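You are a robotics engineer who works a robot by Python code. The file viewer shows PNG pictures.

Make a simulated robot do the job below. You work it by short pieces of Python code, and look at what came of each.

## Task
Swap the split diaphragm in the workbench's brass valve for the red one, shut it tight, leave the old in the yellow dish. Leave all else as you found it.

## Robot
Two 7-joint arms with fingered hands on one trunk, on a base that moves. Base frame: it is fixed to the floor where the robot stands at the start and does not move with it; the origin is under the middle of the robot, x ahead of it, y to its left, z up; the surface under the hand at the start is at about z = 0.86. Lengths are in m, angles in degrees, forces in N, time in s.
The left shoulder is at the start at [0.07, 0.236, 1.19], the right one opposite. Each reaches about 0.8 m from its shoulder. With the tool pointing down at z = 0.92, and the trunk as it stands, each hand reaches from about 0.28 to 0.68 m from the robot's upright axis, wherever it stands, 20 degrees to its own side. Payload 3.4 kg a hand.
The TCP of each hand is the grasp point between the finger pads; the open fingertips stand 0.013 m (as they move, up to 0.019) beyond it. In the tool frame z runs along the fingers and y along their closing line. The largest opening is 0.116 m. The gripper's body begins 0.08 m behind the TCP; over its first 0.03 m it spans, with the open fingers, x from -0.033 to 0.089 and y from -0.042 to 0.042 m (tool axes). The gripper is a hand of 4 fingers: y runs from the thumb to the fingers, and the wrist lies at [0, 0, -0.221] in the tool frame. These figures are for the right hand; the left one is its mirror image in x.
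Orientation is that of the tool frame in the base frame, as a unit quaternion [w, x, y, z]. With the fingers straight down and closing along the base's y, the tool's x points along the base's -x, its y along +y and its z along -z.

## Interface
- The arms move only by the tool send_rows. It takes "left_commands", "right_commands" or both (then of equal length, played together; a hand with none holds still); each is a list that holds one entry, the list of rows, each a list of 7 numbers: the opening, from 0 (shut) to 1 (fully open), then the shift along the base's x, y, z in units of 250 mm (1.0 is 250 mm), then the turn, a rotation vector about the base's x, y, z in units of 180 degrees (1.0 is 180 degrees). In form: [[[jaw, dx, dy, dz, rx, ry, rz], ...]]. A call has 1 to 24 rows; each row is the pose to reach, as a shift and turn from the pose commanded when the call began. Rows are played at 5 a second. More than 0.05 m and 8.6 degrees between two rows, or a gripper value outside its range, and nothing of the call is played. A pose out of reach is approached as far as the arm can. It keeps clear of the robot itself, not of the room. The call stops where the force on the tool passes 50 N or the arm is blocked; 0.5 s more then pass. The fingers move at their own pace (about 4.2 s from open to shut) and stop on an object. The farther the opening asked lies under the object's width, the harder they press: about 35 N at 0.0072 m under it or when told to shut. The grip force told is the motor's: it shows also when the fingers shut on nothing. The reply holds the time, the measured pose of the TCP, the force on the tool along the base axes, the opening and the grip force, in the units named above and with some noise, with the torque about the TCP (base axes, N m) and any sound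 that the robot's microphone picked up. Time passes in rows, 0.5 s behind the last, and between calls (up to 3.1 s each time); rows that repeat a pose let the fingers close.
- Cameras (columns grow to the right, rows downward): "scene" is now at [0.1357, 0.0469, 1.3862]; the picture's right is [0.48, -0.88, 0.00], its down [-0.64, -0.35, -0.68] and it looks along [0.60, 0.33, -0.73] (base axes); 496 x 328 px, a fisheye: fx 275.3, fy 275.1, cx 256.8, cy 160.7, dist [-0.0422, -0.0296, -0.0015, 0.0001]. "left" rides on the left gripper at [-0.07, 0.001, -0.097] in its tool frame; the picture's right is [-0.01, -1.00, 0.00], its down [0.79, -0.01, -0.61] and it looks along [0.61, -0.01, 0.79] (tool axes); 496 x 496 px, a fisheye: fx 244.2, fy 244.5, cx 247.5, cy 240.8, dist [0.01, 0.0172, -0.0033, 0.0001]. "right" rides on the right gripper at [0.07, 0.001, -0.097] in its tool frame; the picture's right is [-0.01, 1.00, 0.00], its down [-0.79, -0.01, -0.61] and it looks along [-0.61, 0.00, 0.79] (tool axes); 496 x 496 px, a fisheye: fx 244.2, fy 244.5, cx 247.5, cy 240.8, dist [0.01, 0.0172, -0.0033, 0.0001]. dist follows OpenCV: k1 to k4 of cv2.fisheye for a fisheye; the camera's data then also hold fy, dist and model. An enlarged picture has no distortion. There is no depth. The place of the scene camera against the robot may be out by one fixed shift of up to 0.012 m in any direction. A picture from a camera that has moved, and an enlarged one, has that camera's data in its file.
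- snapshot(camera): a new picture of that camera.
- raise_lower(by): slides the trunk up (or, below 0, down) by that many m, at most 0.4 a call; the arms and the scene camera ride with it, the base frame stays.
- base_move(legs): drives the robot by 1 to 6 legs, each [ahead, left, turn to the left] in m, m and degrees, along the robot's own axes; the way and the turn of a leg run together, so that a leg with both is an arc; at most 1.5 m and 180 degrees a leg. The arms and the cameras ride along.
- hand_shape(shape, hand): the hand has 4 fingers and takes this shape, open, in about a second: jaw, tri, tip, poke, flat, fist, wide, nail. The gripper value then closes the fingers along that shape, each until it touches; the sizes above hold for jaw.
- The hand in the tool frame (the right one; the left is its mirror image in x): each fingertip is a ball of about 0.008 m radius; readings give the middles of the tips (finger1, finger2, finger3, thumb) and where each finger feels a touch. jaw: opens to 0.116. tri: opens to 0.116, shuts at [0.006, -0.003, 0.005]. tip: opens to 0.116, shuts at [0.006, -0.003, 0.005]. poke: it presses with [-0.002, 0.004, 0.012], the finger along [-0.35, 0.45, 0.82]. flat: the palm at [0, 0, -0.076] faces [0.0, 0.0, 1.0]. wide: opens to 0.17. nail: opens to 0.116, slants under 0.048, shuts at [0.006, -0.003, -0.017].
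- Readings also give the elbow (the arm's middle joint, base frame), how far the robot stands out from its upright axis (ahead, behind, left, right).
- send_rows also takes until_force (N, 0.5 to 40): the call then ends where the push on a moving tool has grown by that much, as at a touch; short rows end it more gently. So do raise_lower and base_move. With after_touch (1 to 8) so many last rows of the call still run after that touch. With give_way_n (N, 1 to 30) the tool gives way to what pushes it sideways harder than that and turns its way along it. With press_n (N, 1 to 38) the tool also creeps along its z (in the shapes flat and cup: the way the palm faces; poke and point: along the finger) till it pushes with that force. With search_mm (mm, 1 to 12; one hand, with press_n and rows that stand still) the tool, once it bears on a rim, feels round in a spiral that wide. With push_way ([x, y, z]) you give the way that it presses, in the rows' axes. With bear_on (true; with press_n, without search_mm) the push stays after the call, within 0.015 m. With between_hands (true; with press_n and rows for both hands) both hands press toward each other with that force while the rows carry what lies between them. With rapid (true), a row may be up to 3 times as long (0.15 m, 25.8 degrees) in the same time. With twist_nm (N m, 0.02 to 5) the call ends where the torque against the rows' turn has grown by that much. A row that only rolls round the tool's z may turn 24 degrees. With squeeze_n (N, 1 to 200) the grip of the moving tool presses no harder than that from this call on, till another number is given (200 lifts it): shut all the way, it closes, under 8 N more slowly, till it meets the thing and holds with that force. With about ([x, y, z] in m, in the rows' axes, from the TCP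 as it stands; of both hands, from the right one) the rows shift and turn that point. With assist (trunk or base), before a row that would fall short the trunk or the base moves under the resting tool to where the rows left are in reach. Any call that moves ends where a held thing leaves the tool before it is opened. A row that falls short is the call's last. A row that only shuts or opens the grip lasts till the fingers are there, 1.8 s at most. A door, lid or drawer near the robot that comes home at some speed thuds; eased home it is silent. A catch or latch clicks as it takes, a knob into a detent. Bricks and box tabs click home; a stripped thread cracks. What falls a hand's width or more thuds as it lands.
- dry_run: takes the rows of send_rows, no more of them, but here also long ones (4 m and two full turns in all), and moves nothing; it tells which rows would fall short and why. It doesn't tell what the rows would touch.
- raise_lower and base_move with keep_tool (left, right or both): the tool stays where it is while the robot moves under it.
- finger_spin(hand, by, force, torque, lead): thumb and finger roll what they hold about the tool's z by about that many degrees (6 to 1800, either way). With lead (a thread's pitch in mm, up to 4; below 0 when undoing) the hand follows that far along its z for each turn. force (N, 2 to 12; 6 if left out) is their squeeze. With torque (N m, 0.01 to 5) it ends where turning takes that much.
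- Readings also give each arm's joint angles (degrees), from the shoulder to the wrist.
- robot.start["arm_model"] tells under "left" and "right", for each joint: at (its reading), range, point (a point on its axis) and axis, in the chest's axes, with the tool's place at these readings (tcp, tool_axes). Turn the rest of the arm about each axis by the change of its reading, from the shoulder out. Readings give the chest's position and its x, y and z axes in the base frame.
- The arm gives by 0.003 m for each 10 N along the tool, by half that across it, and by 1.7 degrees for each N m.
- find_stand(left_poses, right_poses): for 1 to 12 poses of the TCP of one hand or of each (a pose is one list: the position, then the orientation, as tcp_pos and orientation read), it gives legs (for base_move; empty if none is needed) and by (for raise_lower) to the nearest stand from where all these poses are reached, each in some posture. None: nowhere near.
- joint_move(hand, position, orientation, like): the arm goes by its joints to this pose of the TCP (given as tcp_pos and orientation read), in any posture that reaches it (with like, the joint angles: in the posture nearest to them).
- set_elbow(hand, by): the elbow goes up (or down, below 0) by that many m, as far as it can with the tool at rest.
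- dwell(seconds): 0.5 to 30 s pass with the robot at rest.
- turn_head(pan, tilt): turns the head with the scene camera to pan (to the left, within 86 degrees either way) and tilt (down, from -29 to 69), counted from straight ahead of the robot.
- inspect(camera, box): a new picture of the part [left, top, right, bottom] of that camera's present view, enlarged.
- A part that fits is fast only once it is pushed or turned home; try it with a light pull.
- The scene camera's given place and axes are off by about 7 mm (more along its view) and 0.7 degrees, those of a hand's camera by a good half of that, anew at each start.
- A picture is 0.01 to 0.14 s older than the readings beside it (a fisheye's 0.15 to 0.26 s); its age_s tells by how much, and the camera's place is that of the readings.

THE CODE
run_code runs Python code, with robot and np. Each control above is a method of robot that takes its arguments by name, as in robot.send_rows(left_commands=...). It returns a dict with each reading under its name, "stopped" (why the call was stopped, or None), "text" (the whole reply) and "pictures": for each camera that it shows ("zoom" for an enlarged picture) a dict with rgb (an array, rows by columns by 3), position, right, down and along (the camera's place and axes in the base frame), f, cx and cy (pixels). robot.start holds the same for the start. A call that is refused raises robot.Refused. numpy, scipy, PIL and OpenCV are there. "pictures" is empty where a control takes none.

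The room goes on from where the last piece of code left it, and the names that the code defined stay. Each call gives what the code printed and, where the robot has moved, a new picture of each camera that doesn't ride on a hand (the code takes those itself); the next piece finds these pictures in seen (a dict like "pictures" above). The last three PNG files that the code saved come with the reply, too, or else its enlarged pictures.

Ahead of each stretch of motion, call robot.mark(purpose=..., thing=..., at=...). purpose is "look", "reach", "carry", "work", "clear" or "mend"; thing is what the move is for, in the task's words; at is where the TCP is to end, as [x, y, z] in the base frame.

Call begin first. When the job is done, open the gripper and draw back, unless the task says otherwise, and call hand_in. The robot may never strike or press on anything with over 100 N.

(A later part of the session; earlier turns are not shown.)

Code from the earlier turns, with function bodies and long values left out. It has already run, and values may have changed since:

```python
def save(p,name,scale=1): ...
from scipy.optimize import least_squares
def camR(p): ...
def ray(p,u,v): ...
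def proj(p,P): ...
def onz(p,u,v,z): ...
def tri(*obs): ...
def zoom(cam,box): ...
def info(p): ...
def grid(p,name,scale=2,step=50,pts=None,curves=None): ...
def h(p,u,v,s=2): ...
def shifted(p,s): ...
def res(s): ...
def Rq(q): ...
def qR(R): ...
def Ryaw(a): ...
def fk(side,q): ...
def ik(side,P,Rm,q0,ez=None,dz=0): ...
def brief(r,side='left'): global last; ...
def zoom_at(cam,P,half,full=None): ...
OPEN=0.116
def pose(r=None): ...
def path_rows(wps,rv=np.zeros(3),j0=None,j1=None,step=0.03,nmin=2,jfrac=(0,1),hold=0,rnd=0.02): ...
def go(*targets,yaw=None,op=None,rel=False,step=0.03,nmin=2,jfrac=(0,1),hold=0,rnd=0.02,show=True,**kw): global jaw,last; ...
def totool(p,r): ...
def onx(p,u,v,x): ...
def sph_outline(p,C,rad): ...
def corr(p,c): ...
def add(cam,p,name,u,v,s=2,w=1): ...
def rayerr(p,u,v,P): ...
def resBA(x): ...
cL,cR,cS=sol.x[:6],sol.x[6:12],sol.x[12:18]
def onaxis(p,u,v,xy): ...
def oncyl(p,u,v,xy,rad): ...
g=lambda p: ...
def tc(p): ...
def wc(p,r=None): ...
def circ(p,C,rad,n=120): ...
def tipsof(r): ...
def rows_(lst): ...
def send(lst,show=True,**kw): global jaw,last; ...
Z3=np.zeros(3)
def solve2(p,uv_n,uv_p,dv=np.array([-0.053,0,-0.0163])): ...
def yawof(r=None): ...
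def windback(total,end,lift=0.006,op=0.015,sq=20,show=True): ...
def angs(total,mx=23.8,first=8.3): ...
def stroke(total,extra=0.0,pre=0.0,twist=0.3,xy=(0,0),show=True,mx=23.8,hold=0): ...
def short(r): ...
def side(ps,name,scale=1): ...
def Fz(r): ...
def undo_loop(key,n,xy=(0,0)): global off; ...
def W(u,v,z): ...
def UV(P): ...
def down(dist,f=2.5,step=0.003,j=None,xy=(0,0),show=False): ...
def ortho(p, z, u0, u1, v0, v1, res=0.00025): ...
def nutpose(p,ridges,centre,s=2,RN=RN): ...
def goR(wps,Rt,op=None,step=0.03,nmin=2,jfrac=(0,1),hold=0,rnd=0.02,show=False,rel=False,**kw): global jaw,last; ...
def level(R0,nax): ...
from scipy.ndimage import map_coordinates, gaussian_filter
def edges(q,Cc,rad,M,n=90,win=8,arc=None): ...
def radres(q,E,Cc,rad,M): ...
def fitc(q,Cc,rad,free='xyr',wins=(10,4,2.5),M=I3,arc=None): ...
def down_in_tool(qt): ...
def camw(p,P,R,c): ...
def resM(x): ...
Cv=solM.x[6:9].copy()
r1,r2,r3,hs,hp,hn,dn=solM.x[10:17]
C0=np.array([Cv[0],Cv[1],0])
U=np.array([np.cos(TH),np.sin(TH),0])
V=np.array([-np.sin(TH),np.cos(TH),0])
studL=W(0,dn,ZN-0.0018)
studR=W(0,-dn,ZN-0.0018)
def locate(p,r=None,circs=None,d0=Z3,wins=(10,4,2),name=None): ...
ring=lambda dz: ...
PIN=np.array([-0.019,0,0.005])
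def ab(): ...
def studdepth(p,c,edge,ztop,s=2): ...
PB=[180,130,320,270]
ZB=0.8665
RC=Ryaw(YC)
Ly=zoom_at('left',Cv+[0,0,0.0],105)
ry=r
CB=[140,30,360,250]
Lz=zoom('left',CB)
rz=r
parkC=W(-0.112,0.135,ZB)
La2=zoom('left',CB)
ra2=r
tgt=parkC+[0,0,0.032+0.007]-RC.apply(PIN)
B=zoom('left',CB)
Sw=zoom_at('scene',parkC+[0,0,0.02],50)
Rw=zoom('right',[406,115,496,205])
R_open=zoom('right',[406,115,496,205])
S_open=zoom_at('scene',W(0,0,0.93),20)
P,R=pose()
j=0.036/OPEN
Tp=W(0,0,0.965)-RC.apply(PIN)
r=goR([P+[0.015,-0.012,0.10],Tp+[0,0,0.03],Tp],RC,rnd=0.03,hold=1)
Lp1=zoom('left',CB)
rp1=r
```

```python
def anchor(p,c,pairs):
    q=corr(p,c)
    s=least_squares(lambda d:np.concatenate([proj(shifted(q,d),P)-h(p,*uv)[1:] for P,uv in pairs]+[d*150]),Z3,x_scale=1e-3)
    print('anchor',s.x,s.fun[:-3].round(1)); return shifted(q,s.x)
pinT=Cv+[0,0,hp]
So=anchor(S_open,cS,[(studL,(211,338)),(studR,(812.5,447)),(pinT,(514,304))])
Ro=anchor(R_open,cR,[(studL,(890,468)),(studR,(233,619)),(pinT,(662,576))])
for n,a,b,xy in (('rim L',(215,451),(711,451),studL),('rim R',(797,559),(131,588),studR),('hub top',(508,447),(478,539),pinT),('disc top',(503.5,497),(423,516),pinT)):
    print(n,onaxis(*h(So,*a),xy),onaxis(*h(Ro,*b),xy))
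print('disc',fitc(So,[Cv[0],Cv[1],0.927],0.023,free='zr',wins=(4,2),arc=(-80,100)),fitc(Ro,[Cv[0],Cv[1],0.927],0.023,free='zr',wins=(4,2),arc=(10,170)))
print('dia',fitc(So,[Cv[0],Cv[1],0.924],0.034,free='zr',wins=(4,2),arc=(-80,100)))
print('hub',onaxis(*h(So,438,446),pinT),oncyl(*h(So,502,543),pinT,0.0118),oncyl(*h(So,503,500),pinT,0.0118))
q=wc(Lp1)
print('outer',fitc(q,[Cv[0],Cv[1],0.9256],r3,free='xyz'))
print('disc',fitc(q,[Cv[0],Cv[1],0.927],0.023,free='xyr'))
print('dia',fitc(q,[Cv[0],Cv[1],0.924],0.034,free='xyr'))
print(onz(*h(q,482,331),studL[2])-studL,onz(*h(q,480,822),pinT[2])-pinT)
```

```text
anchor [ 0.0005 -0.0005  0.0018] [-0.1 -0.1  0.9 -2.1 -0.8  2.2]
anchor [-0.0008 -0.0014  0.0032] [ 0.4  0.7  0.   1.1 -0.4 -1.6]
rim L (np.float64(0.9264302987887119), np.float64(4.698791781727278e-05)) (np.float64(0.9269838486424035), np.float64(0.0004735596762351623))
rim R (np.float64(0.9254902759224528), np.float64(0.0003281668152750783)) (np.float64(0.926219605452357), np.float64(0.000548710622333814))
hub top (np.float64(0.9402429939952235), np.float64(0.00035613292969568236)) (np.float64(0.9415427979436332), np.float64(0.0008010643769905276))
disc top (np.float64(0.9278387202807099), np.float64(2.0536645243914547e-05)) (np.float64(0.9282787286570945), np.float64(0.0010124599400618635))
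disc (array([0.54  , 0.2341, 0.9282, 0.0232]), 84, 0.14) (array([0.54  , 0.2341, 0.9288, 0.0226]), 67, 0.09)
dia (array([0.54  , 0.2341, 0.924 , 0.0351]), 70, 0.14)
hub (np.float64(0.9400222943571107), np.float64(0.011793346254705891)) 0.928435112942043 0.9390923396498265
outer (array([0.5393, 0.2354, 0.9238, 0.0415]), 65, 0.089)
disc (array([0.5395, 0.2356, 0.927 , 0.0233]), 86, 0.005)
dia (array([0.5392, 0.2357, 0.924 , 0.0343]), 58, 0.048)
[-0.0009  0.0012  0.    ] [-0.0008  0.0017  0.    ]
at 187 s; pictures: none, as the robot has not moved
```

```python
ZR=0.926; ZD=0.9283; rdisc=0.0231
rimC=[(W(0,0,ZR),r3)]
dloc=locate(Lp1,rp1,circs=rimC+[(W(0,0,ZD),rdisc)])
Tp=W(0,0,ZD+0.0165)-RC.apply([-0.019,0,0]); d=Tp-pose()[0]-dloc; print(d)
r=goR([d],None,rel=True,op=0.029,nmin=4,hold=1,until_force=4)
Lp2=zoom('left',CB); dloc=locate(Lp2,circs=rimC+[(W(0,0,ZD),rdisc)],name='a.png'); e=Tp-pose()[0]-dloc; print(e,e@U,e@V)
Sw=zoom_at('scene',W(0,0,0.94),20); Rw=zoom('right',[426,125,496,195]); side([Sw,Rw],'b.png',2)
```

```text
locate [ 0.0006 -0.0018  0.0007] [47, 86] med 0.118 mm
[ 0.      0.0028 -0.0255]
188.0 [0.5445 0.2169 0.9445] yaw 104.3 j7 -124.4 F [0.9, 0.0, 0.3] M [0.0, 0.02, 0.01] op 0.0276 0.0 stop: None []
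locate [ 0.0011 -0.0011  0.002 ] [60, 46] med 0.102 mm
[-0.0009 -0.0001 -0.0017] -0.0009286412994080296 0.00011377767842666443
at 188 s; pictures: scene, a.png, b.png
```

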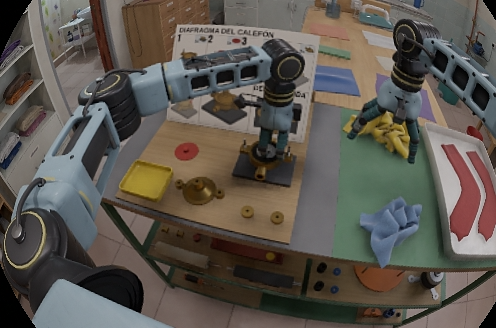

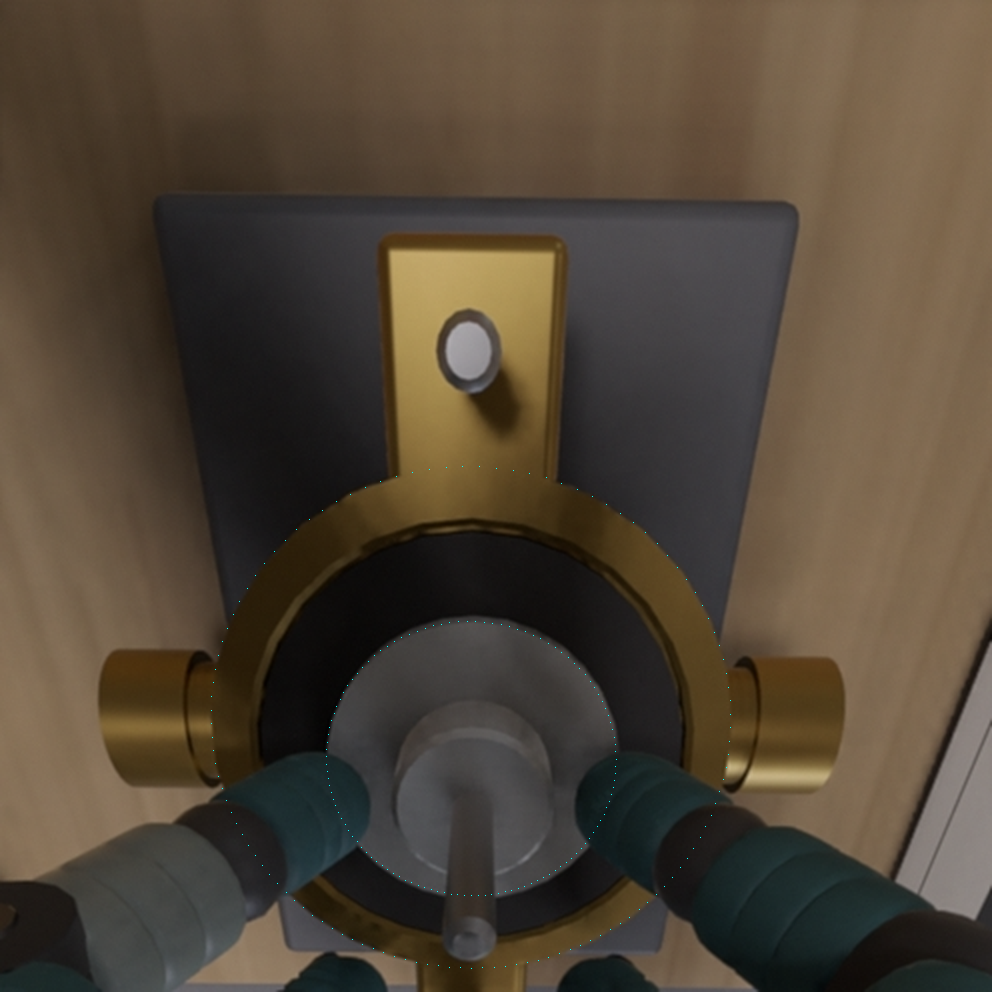

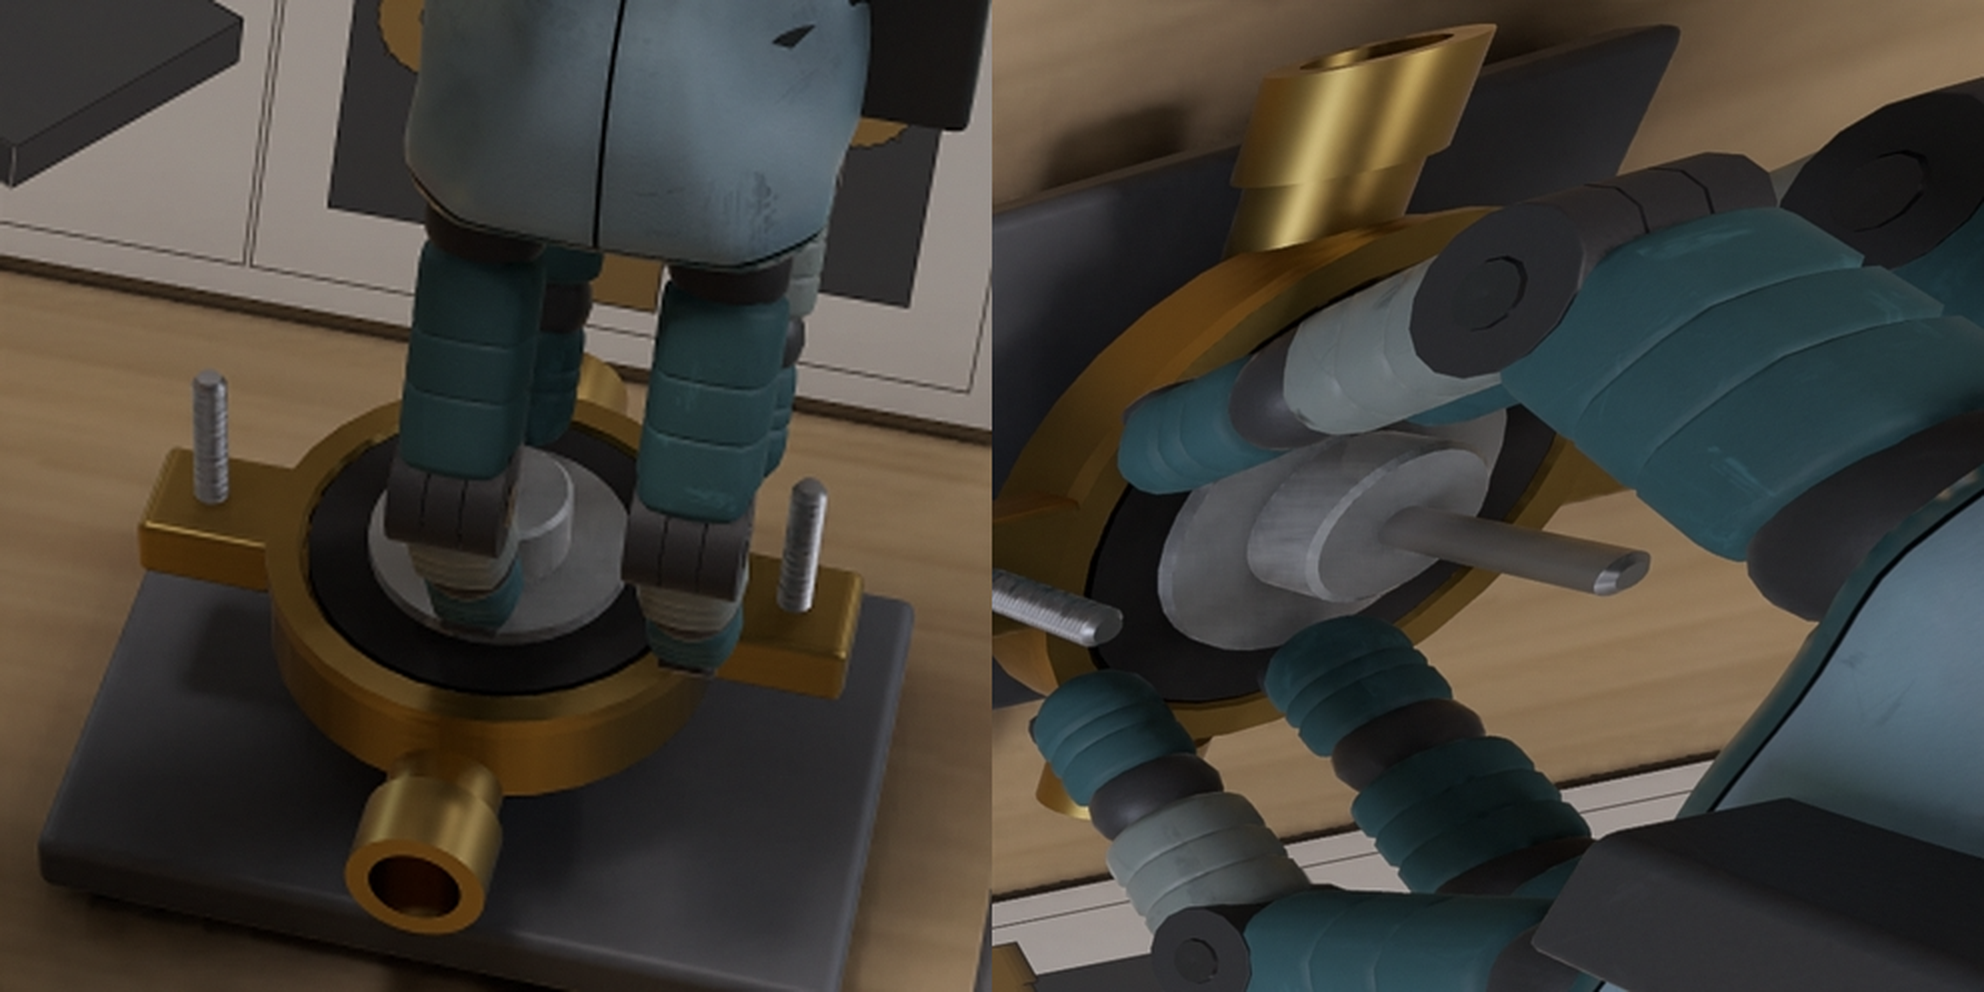

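```python
r=down(0.006,f=2.5,step=0.0015,xy=e[:2]*0.7)
r=send([(0,Z3,Z3),(0,Z3,Z3),(0,Z3,Z3)],squeeze_n=7,press_n=2)
Lp3=zoom('left',CB); rp3=r; dloc=locate(Lp3,circs=rimC+[(W(0,0,ZD),rdisc)],name='a.png'); print(UV(pose()[0]+dloc)); dp3=dloc
Sw=zoom_at('scene',W(0,0,0.94),20); Rw=zoom('right',[426,125,496,195]); side([Sw,Rw],'b.png',2)
```

```text
189.2 [0.5456 0.2187 0.9435] yaw 104.3 j7 -124.4 F [0.4, -0.4, 0.7] M [0.0, -0.02, 0.0] op 0.0299 0.0 stop: stopped in row 3 (left hand): the force on the tool changed by as much as was asked; the commanded pose now lies on the row's line, as far along as the tool got []
clock: 191.2
left_tcp_pos: [0.5437, 0.217, 0.9436]
left_orientation: [-0.002, 0.79, -0.614, 0.0]
left_force: [0.7, 0.4, 2.1]
left_mean force: [0.52, 0.18, 2.37]
left_moment: [0.03, 0.01, 0.0]
left_opening: 0.0178
left_finger_force: 7.1
left_shape: tip
left_fingertips: [[-0.0195, 0.0214, 0.0037], [0.019, 0.007, 0.0046], [0.0189, -0.0038, 0.0039], [-0.0192, -0.021, 0.0041]]
left_touch: [[-0.0181, 0.0231, 0.0132], -, -, [-0.0183, -0.0231, 0.0129]]
left_joint angles: [83.6, 41.5, -85.2, 83.2, 84.9, -89.7, -124.3]
left_elbow: [0.2924, 0.3945, 1.17]
left joints allow a turn about the tool's z of: [40.0, -300.0]
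robot x, y, heading: [0.0019, 0.001, -0.1]
chest position: [0.0049, 0.0007, 1.1913]
locate [ 0.0011 -0.0003 -0.0008] [53, 36] med 0.100 mm
[ 0.0004 -0.018   0.9428]
at 191 s; pictures: scene, a.png, b.png
```

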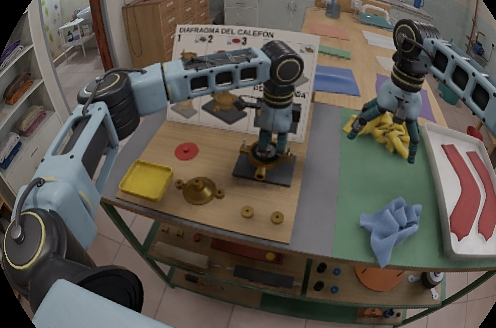

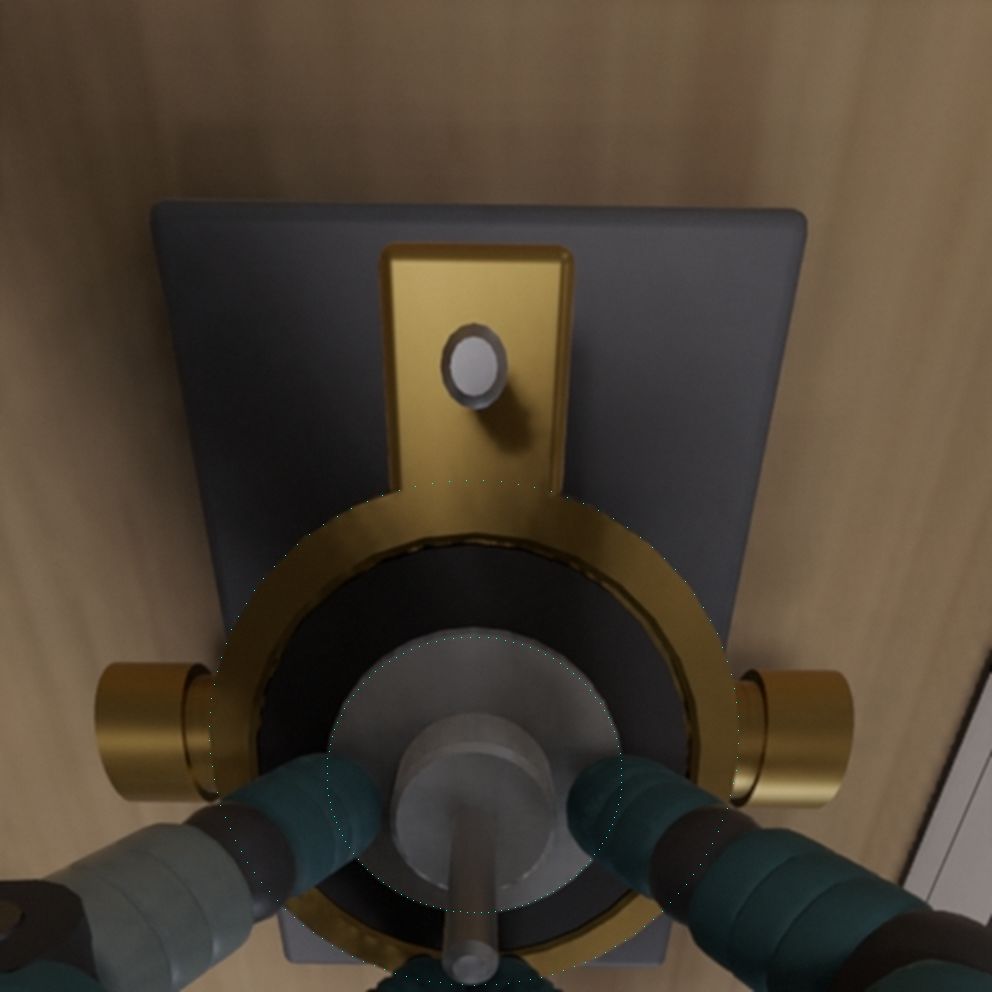

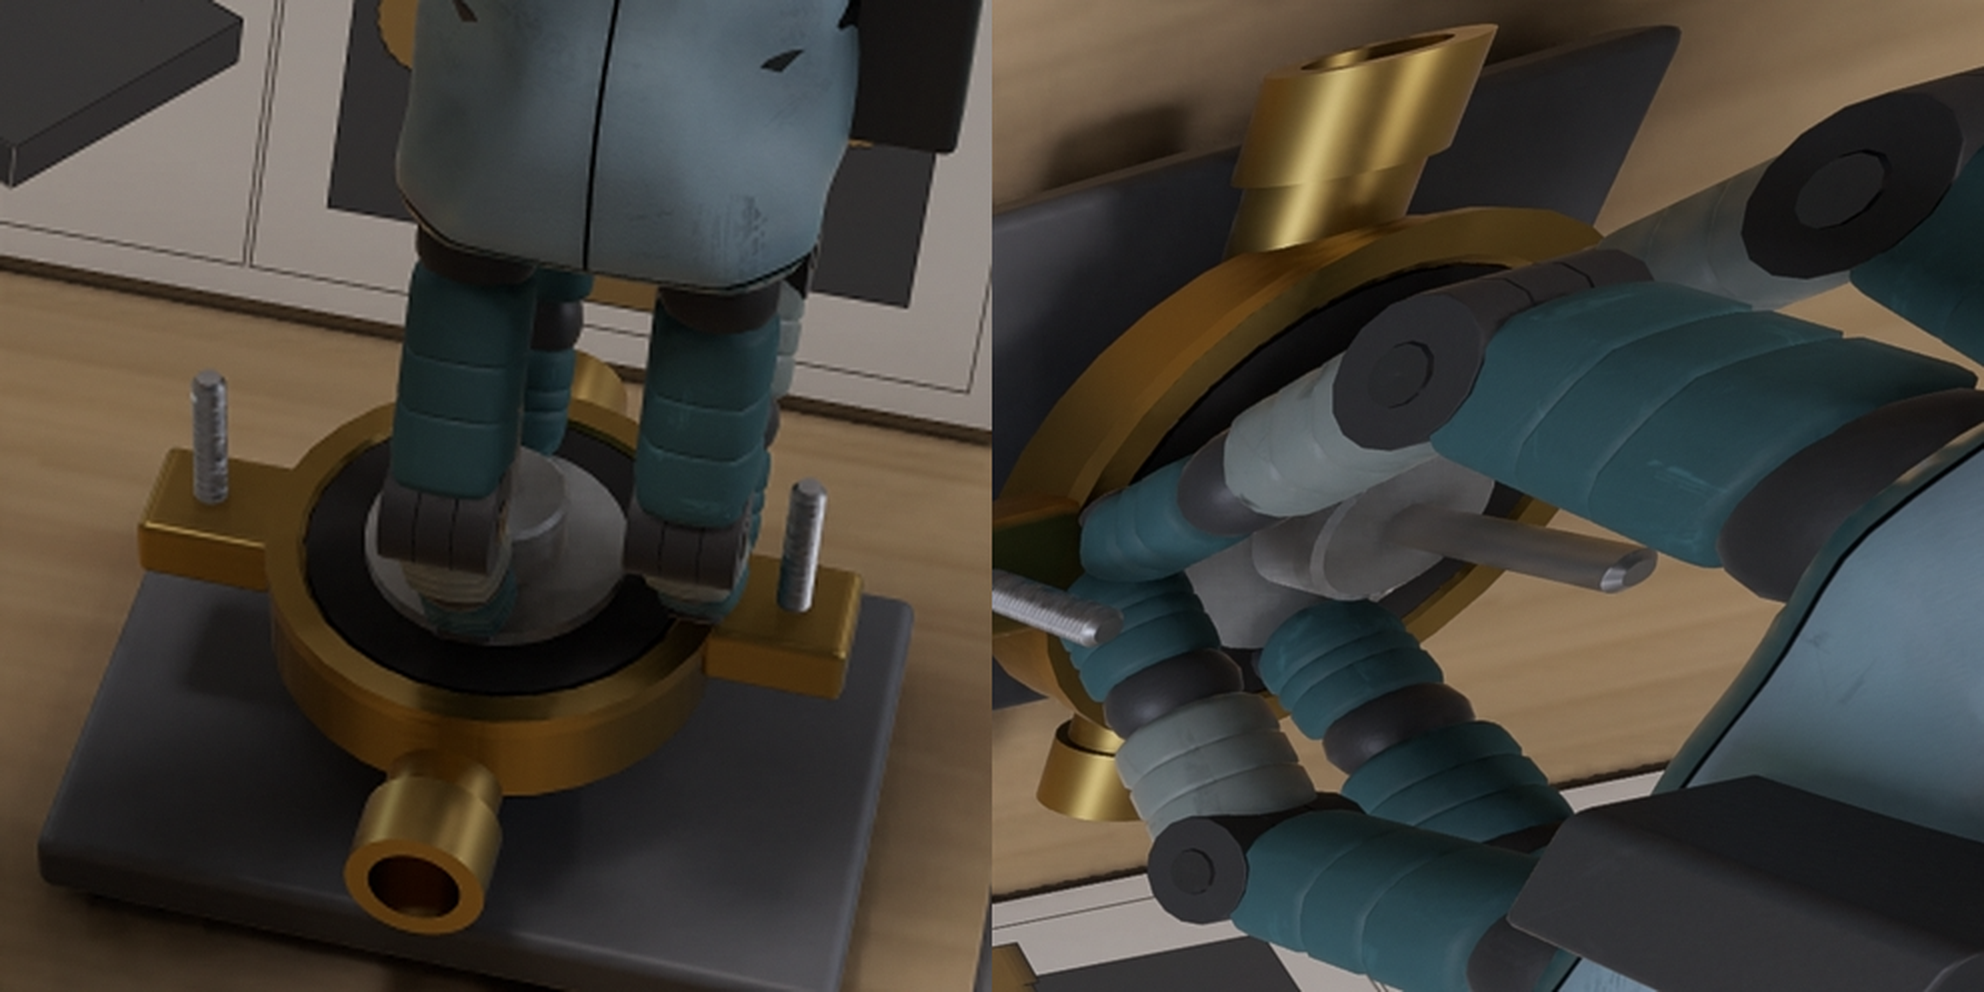

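```python
def line_edges(q,A,B,n=40,win=8):
    t=np.linspace(0,1,n)[:,None]; uv=proj(q,A+(B-A)*t); tg=uv[-1]-uv[0]; nr=np.array([tg[1],-tg[0]]); nr/=np.linalg.norm(nr)
    img=gaussian_filter(np.asarray(q['rgb']).astype(float),(0.8,0.8,0)); f=img[...,0]-img[...,2]
    s=np.arange(-win,win+0.01,0.2); P=uv[:,None]+s[None,:,None]*nr
    prof=map_coordinates(img[...,0],[P[...,1],P[...,0]],order=3,mode='nearest'); pf=map_coordinates(f,[P[...,1],P[...,0]],order=1,mode='nearest')
    gr=np.abs(np.gradient(prof,axis=1))*5; k=gr.argmax(1); i=np.arange(n)
    ok=(gr[i,k]>3)&(k>1)&(k<len(s)-2)&(P.min((1,2))>1)&(P.max((1,2))<494)&(pf.min(1)>-22)
    return P[i,k][ok]
def onzs(q,E,z):
    o=np.array(q['position']); D=np.c_[(E[:,0]-q['cx'])/q['f'],(E[:,1]-q['cy'])/q['f'],np.ones(len(E))]@camR(q).T
    return o+D*((z-o[2])/D[:,2])[:,None]
PL=dict(uf=-0.0478,ub=0.0478,vl=0.0735,z=0.879)
def plate_segs(): return [(W(PL['uf'],0.032,PL['z']),W(PL['uf'],0.069,PL['z']),U),(W(PL['ub'],0.032,PL['z']),W(PL['ub'],0.069,PL['z']),U),(W(-0.043,PL['vl'],PL['z']),W(0.043,PL['vl'],PL['z']),V)]
vals=[]
for p,rr in ((Ly,ry),(Lz,rz)):
    d=locate(p,rr); q=shifted(wc(p,rr),d); out=[]
    for A,B,n in plate_segs():
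        E=line_edges(q,A,B,win=12); w=(onzs(q,E,PL['z'])-C0)@n; out.append(np.median(w)); print('  ',len(E),np.median(w).round(5),(w[-8:].mean()-w[:8].mean()).round(5))
    vals.append(out)
PL['uf'],PL['ub'],PL['vl']=np.mean(vals,0); print(PL)
def locp(p,r=None,pr=True):
    q=wc(p,r); d=Z3.copy()
    for w in (12,3):
        E=[line_edges(shifted(q,d),A,B,win=w) for A,B,n in plate_segs()]
        s=least_squares(lambda d:np.concatenate([(onzs(shifted(q,d),e,PL['z'])-A)@n for e,(A,B,n) in zip(E,plate_segs())])*1e4,d,loss='cauchy',x_scale=1e-3,f_scale=2); d=s.x
    if pr: print('plate locate',d,[len(e) for e in E],'med %.3f'%(np.median(np.abs(s.fun))/10),'TCP uvz',UV(pose(r)[0]+d))
    return d
for p,rr,uv in ((Ly,ry,(490,151)),(Lz,rz,(485.5,356)),(La2,ra2,(483.5,362)),(Lp1,rp1,(482,331)),(Lp3,rp3,(474,366))):
    d=locp(p,rr); print('    stud',UV(onz(*h(shifted(wc(p,rr),d),*uv),studL[2])))
```

```text
locate [ 0.0004 -0.0009  0.0007] [76, 75, 64] med 0.072 mm
   40 -0.04984 7e-05
   40 0.05069 4e-05
numpy/_core/fromnumeric.py:3860: RuntimeWarning: Mean of empty slice.
  return _methods._mean(a, axis=axis, dtype=dtype,
numpy/_core/_methods.py:144: RuntimeWarning: invalid value encountered in scalar divide
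  ret = ret.dtype.type(ret / rcount)
code67:19: RuntimeWarning: Mean of empty slice.
  E=line_edges(q,A,B,win=12); w=(onzs(q,E,PL['z'])-C0)@n; out.append(np.median(w)); print('  ',len(E),np.median(w).round(5),(w[-8:].mean()-w[:8].mean()).round(5))
   0 nan nan
locate [ 0.0014 -0.0011 -0.0016] [49, 53, 65] med 0.077 mm
   39 -0.04982 0.00016
   40 0.05072 7e-05
   40 0.07257 5e-05
{'uf': np.float64(-0.049830205845453925), 'ub': np.float64(0.050702624520983924), 'vl': np.float64(nan), 'z': 0.879}
plate locate [-0.0015  0.0064  0.0007] [40, 40, 0] med 0.007 TCP uvz [ 0.001  -0.0142  0.9738]
    stud [-0.0002  0.0604  0.954 ]
plate locate [-0.0083  0.0373 -0.0016] [37, 37, 0] med 0.036 TCP uvz [-0.0007  0.0207  0.9625]
    stud [-0.      0.0924  0.954 ]
plate locate [ 0.0042 -0.0038 -0.0002] [39, 40, 0] med 0.004 TCP uvz [ 0.0002 -0.0228  1.0194]
    stud [0.0004 0.0488 0.954 ]
plate locate [ 0.0099 -0.037   0.0018] [38, 38, 0] med 0.020 TCP uvz [-0.0003 -0.0582  0.9714]
    stud [-0.0001  0.0159  0.954 ]
plate locate [-0.0015  0.0109 -0.0015] [39, 39, 0] med 0.009 TCP uvz [ 0.0006 -0.0065  0.9421]
    stud [0.     0.0641 0.954 ]
at 191 s; pictures: none, as the robot has not moved
```

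```python
PL['vl']=0.07257
for p,rr in ((La2,ra2),(Lp3,rp3)): locp(p,rr)
robot.mark(purpose='mend',thing='pin plate, gripped anew by its hub',at=list(map(float,W(0,-0.019,0.944))))
j=0.031/OPEN
r=send([(j,[0,0,0.001],Z3),(j,[0,-0.0004,0.003],Z3)],show=False); short(r)
Lp4=zoom('left',CB); dloc=locp(Lp4); z=pose()[0][2]+dloc[2]
dz=float(np.clip(0.9441-z,-0.001,0.002)); print(dz)
r=send([(j,[0,0,dz],Z3),(0,[0,0,dz],Z3),(0,[0,0,dz],Z3),(0,[0,0,dz],Z3)] if abs(dz)>0.0004 else [(0,Z3,Z3)]*3,squeeze_n=7)
Lp3=zoom('left',CB); rp3=r; dp3=locp(Lp3); grid(zoom('left',PB),'a.png')
Sw=zoom_at('scene',W(0,0,0.94),20); Rw=zoom('right',[426,125,496,195]); side([Sw,Rw],'b.png',2)
```

```text
plate locate [ 0.0033 -0.0001 -0.0002] [39, 40, 31] med 0.003 TCP uvz [ 0.0002 -0.0189  1.0194]
plate locate [ 0.0013 -0.0004 -0.0015] [40, 40, 40] med 0.051 TCP uvz [ 0.0006 -0.0182  0.9421]
192.2 [0.5428 0.217  0.9446] yaw 104.3 j7 -124.1 F [-0.3, -0.7, -0.5] M [0.01, 0.02, -0.01] op 0.0313 0.1 stop: None []
plate locate [ 0.0021 -0.0011 -0.0003] [40, 40, 40] med 0.007 TCP uvz [ 0.0003 -0.0187  0.9443]
-0.0002158185644032251
clock: 194.9
left_tcp_pos: [0.5431, 0.2175, 0.9446]
left_orientation: [-0.001, 0.79, -0.614, 0.001]
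left_force: [-0.9, 0.3, 0.0]
left_mean force: [0.12, 0.08, 0.19]
left_moment: [0.01, 0.01, -0.01]
left_opening: 0.0123
left_finger_force: 3.3
left_shape: tip
left_fingertips: [[-0.0196, 0.0181, 0.0044], [0.0192, 0.005, 0.0055], [0.0187, -0.0086, 0.0045], [-0.019, -0.0176, 0.0046]]
left_touch: [[-0.0178, 0.0124, 0.0049], -, -, [-0.0182, -0.0114, 0.0037]]
left_joint angles: [83.7, 41.5, -85.0, 83.2, 85.0, -90.0, -124.2]
left_elbow: [0.2924, 0.3945, 1.17]
left joints allow a turn about the tool's z of: [40.0, -300.0]
robot x, y, heading: [0.0019, 0.001, -0.1]
chest position: [0.005, 0.0009, 1.1913]
plate locate [ 0.0021 -0.0011 -0.0001] [39, 40, 40] med 0.008 TCP uvz [ 0.0007 -0.0184  0.9445]
at 195 s; pictures: scene, a.png, b.png
```

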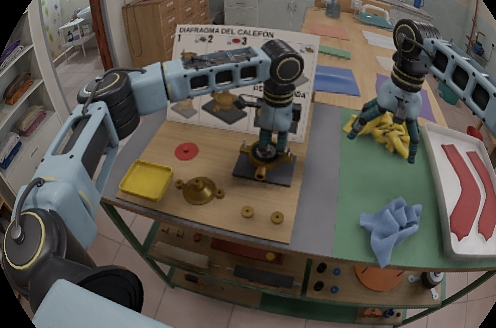

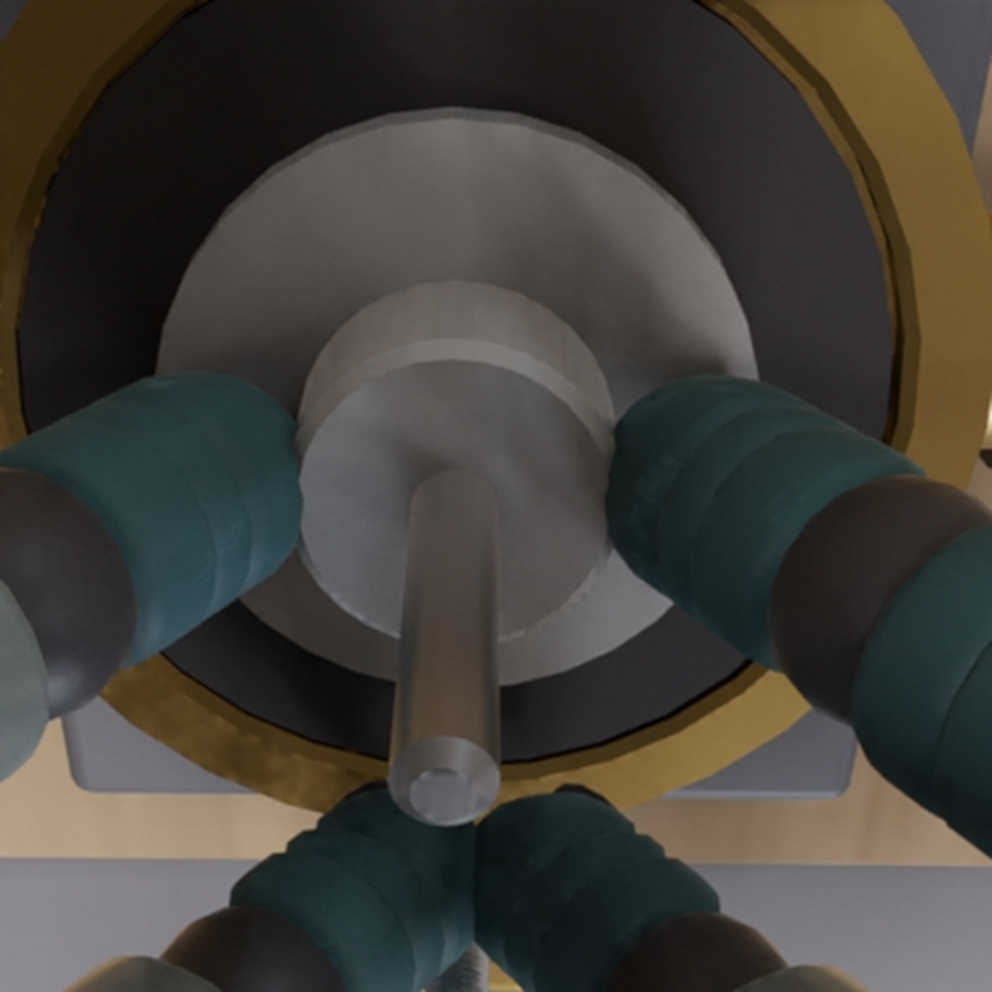

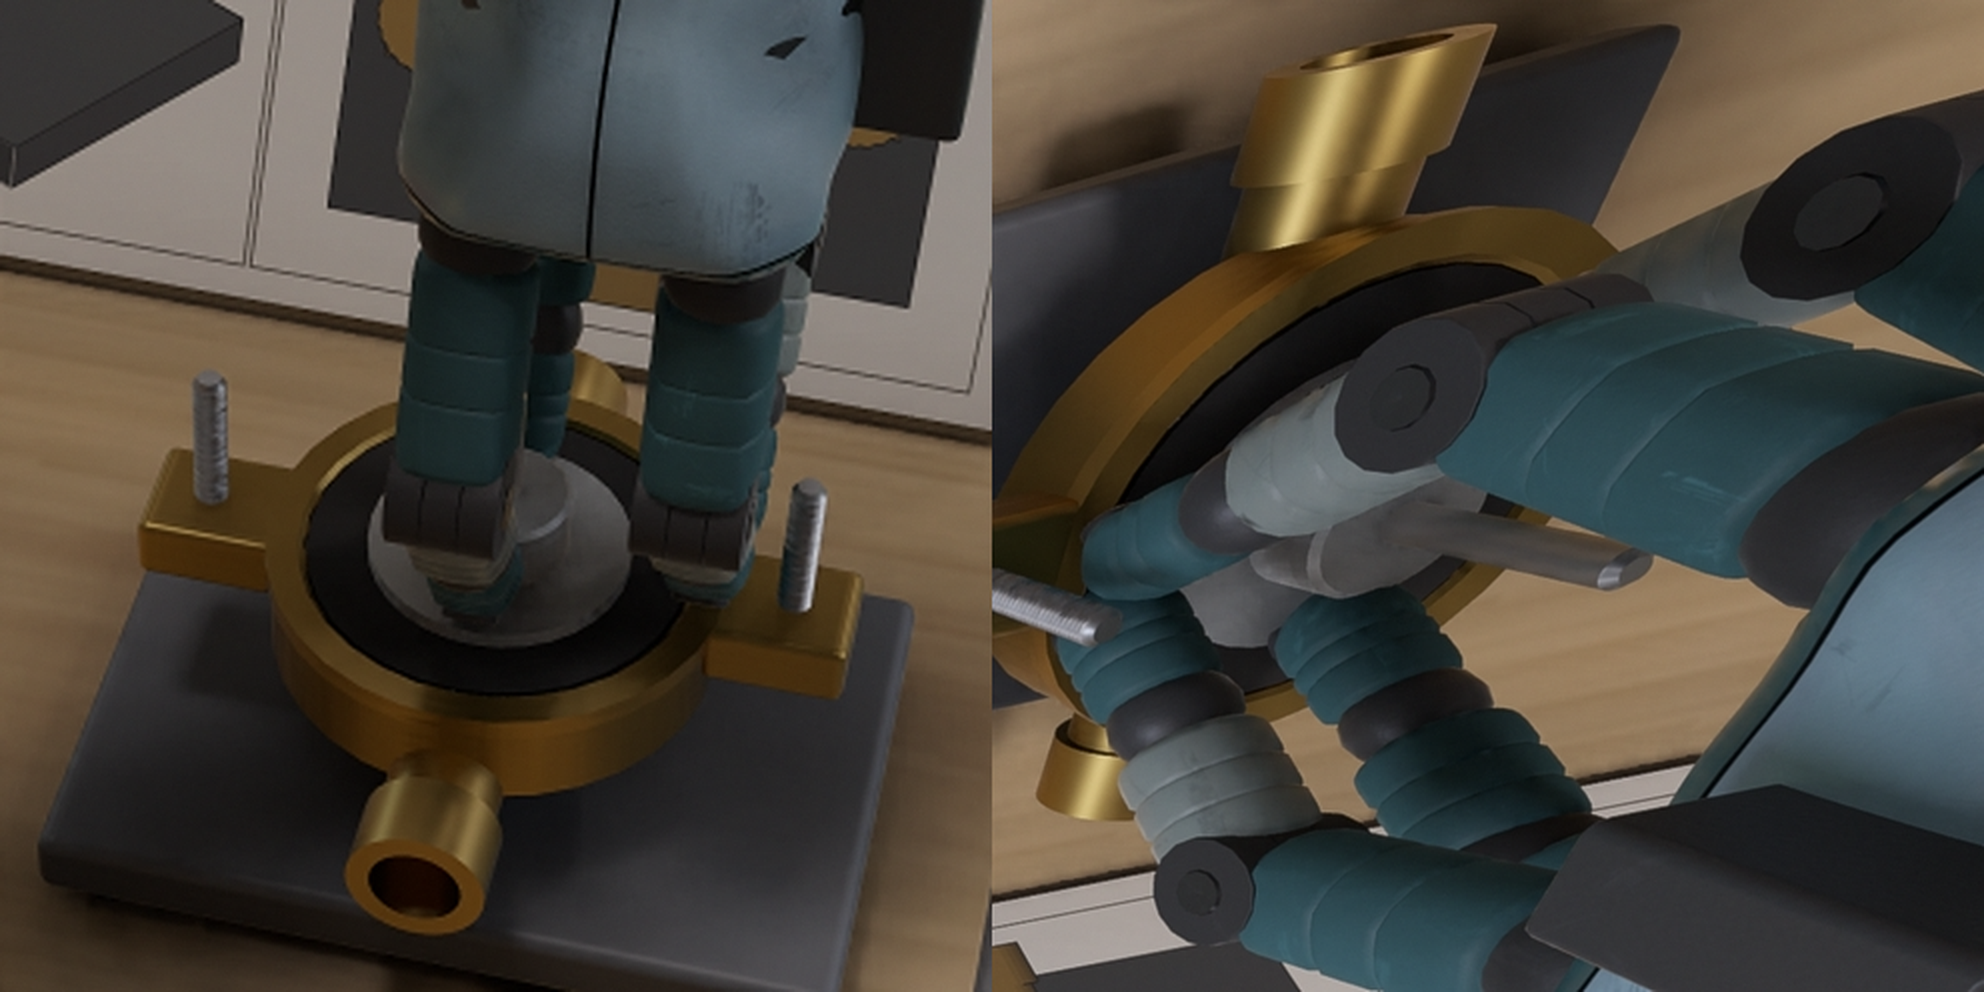

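```python
A=zoom('left',PB); PP_ref=A
parkP=W(-0.015,0.148,ZB)
robot.mark(purpose='carry',thing='pin plate',at=list(map(float,parkP+[0,0,0.019]-RC.apply([-0.019,0,0]))))
r=send([(0,[0,0,z],Z3) for z in (0.002,0.006,0.011,0.016,0.02)],until_force=5,show=False); short(r); print(r.get('left_touch'))
B=zoom('left',PB); Sw=zoom_at('scene',W(0,0,0.94),20); Rw=zoom('right',[426,125,496,195]); side([A,B],'a.png',2); side([Sw,Rw],'b.png',2)
```

```text
196.4 [0.5438 0.2175 0.9661] yaw 104.3 j7 -124.2 F [-0.5, -0.3, -0.7] M [0.0, 0.01, 0.01] op 0.0122 2.8 stop: None []
[[-0.0175, 0.0117, 0.0052], None, None, [-0.0176, -0.0117, 0.0043]]
at 196 s; pictures: scene, a.png, b.png
```

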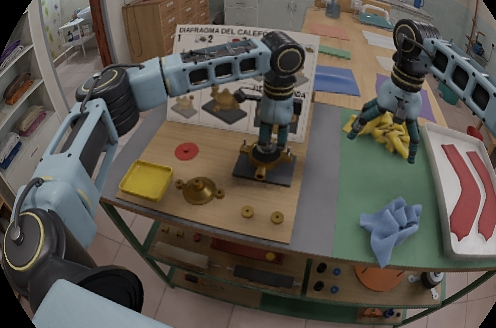

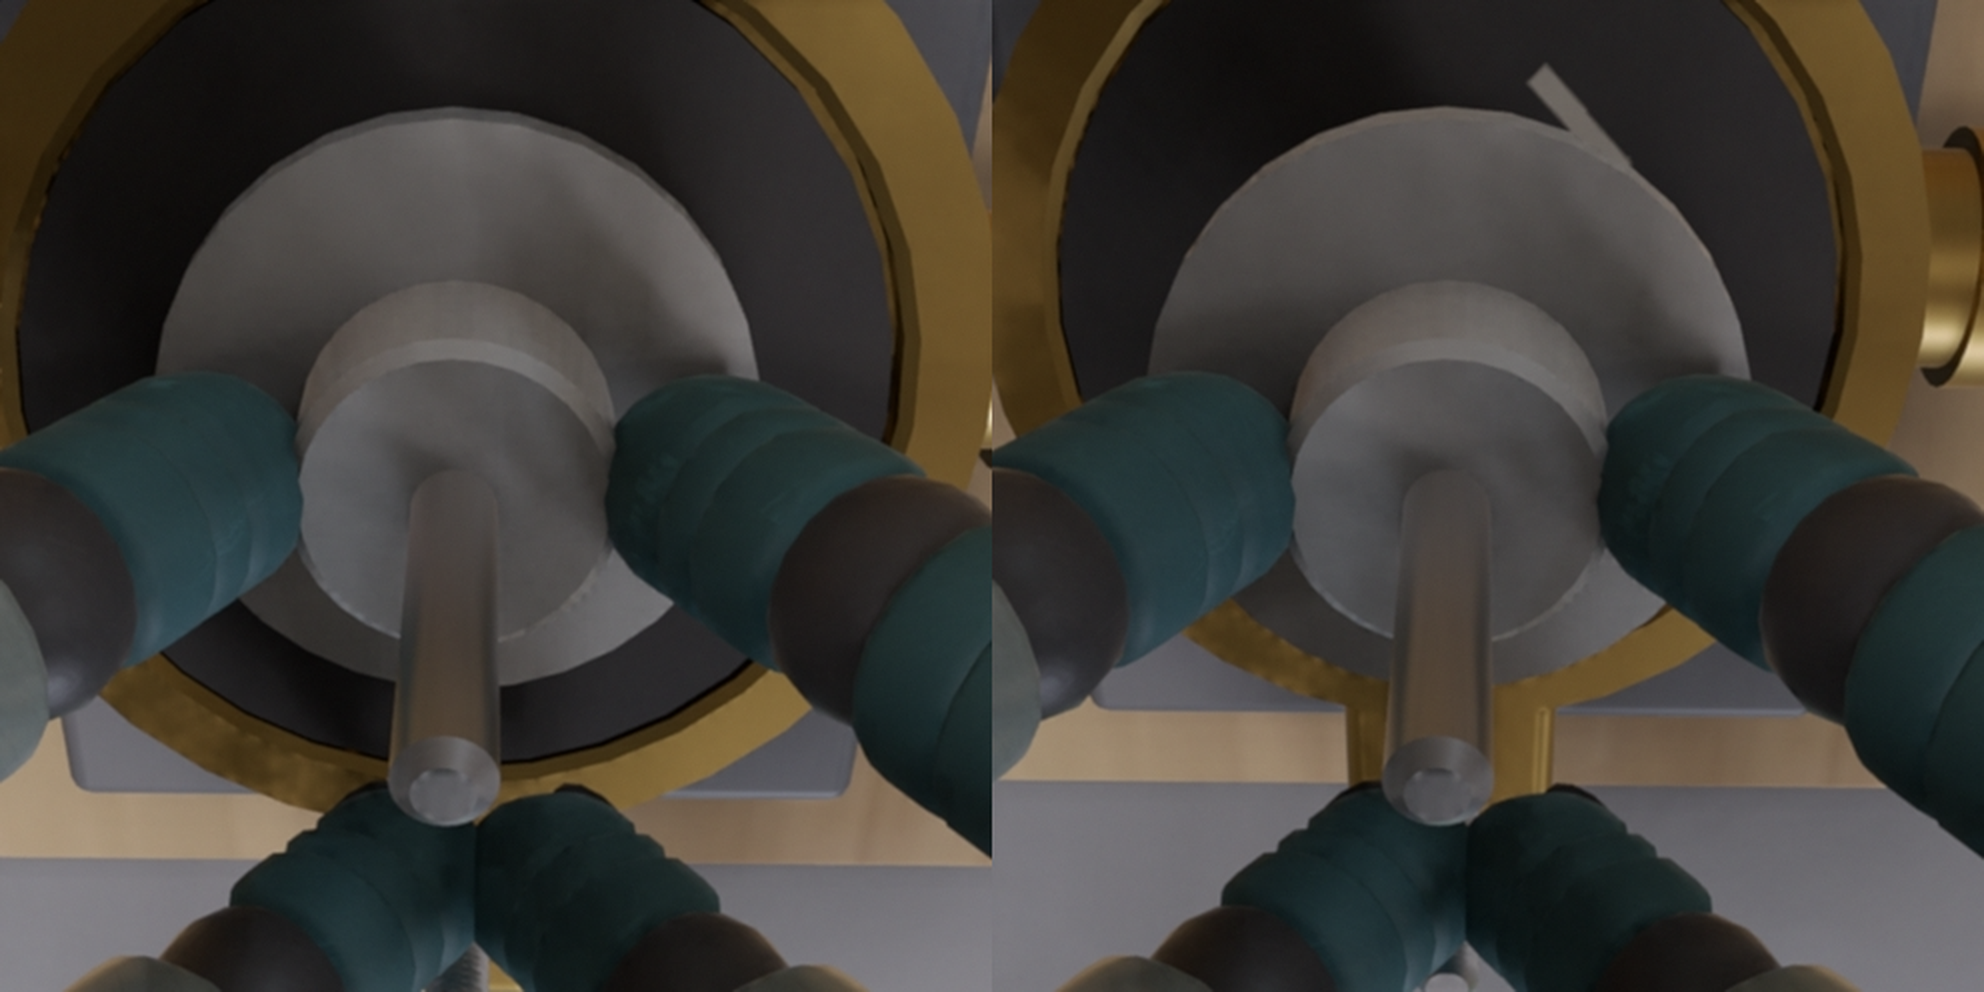

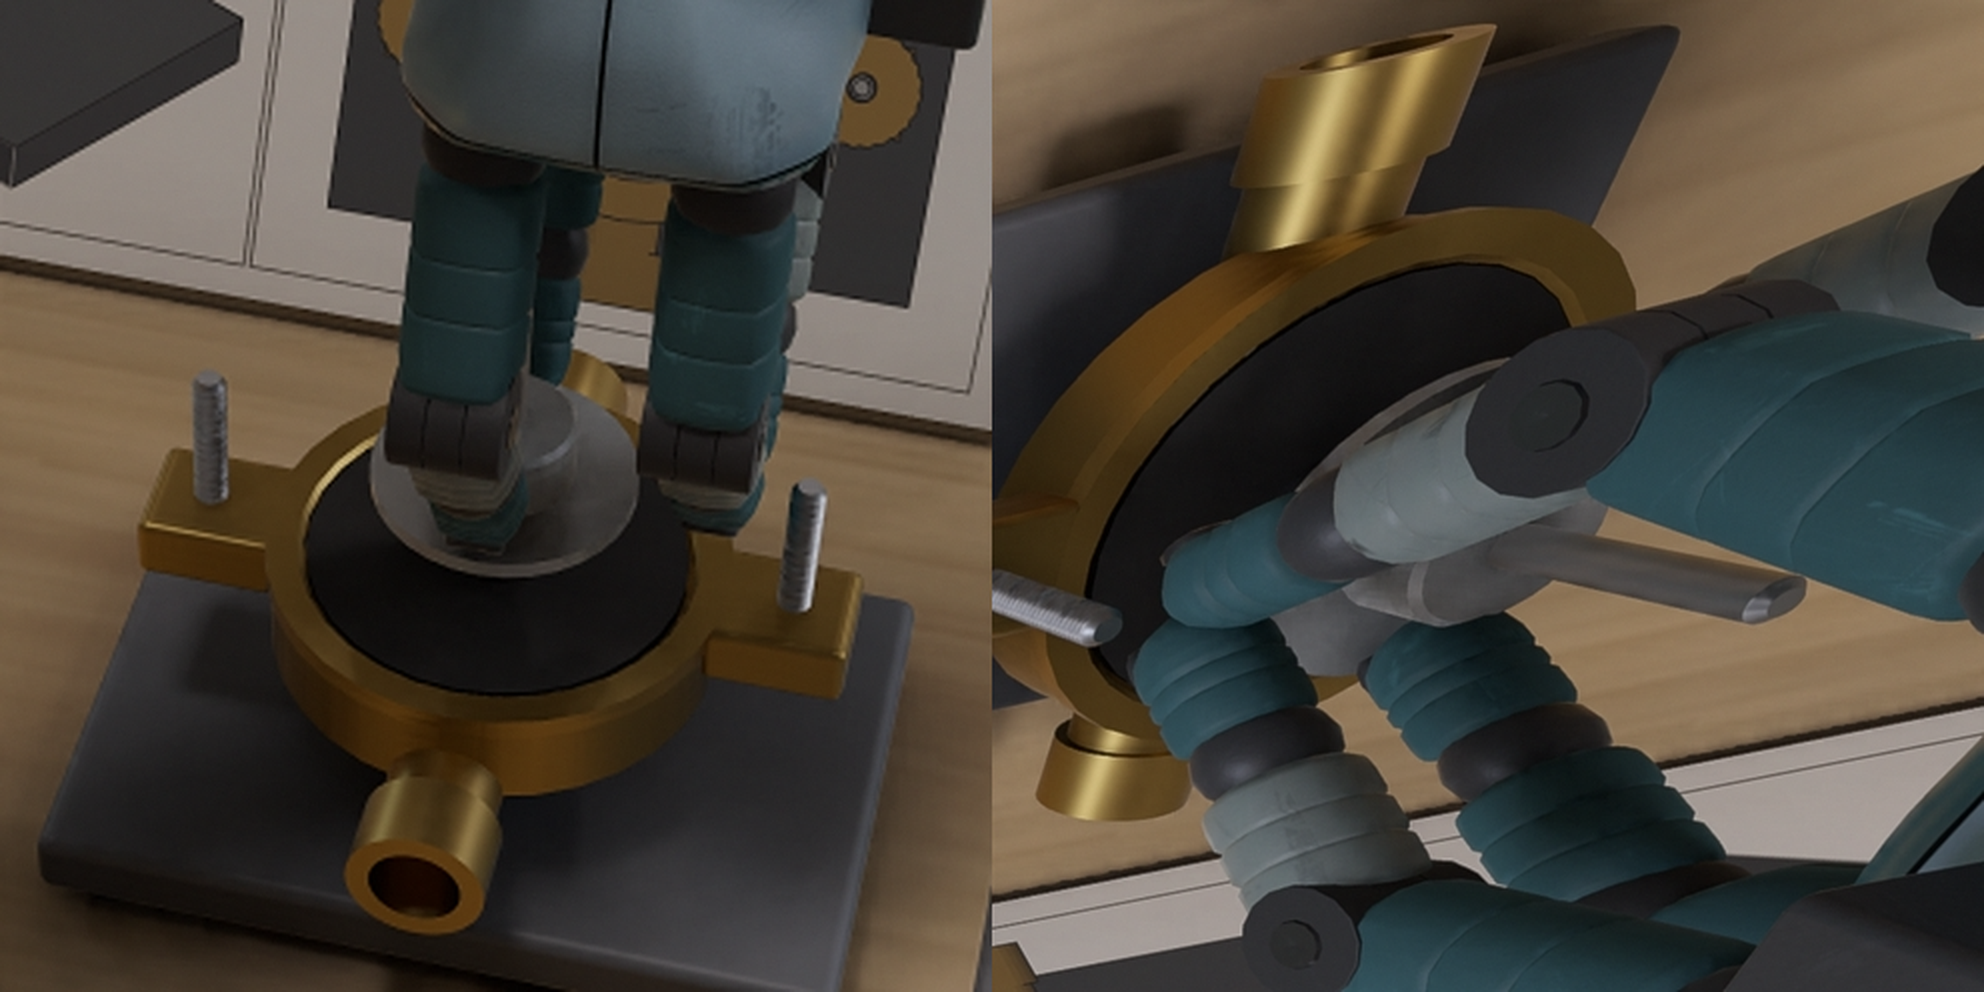

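```python
parkP=W(-0.005,0.141,ZB); P,R=pose()
tgt=parkP+[0,0,0.019+0.007]-RC.apply([-0.019,0,0])
robot.mark(purpose='carry',thing='pin plate',at=list(map(float,tgt-[0,0,0.007])))
r=goR([P*[1,1,0]+[0,0,0.995],tgt*[1,1,0]+[0,0,0.995],tgt],None,rnd=0.022,step=0.022)
r=down(0.013,f=3,step=0.002)
B=zoom('left',PB); Sw=zoom_at('scene',parkP+[0,0,0.02],40); S_old=zoom_at('scene',W(0,0,0.93),20); R_old=zoom('right',[406,115,496,205]); side([B,Sw],'a.png',1.5); grid(S_old,'b.png'); grid(R_old,'c.png')
```

```text
199.8 [0.505  0.3499 0.892 ] yaw 104.2 j7 -138.2 F [0.9, -0.2, -0.4] M [0.01, 0.01, 0.01] op 0.0124 3.6 stop: None []
201.5 [0.5059 0.3509 0.8862] yaw 104.2 j7 -138.3 F [0.6, 0.1, 2.2] M [0.04, -0.02, -0.01] op 0.0116 4.5 stop: stopped in row 6 (left hand): the force on the tool changed by as much as was asked; the commanded pose now lies on the row's line, as far along as the tool got []
at 202 s; pictures: scene, a.png, b.png, c.png
```

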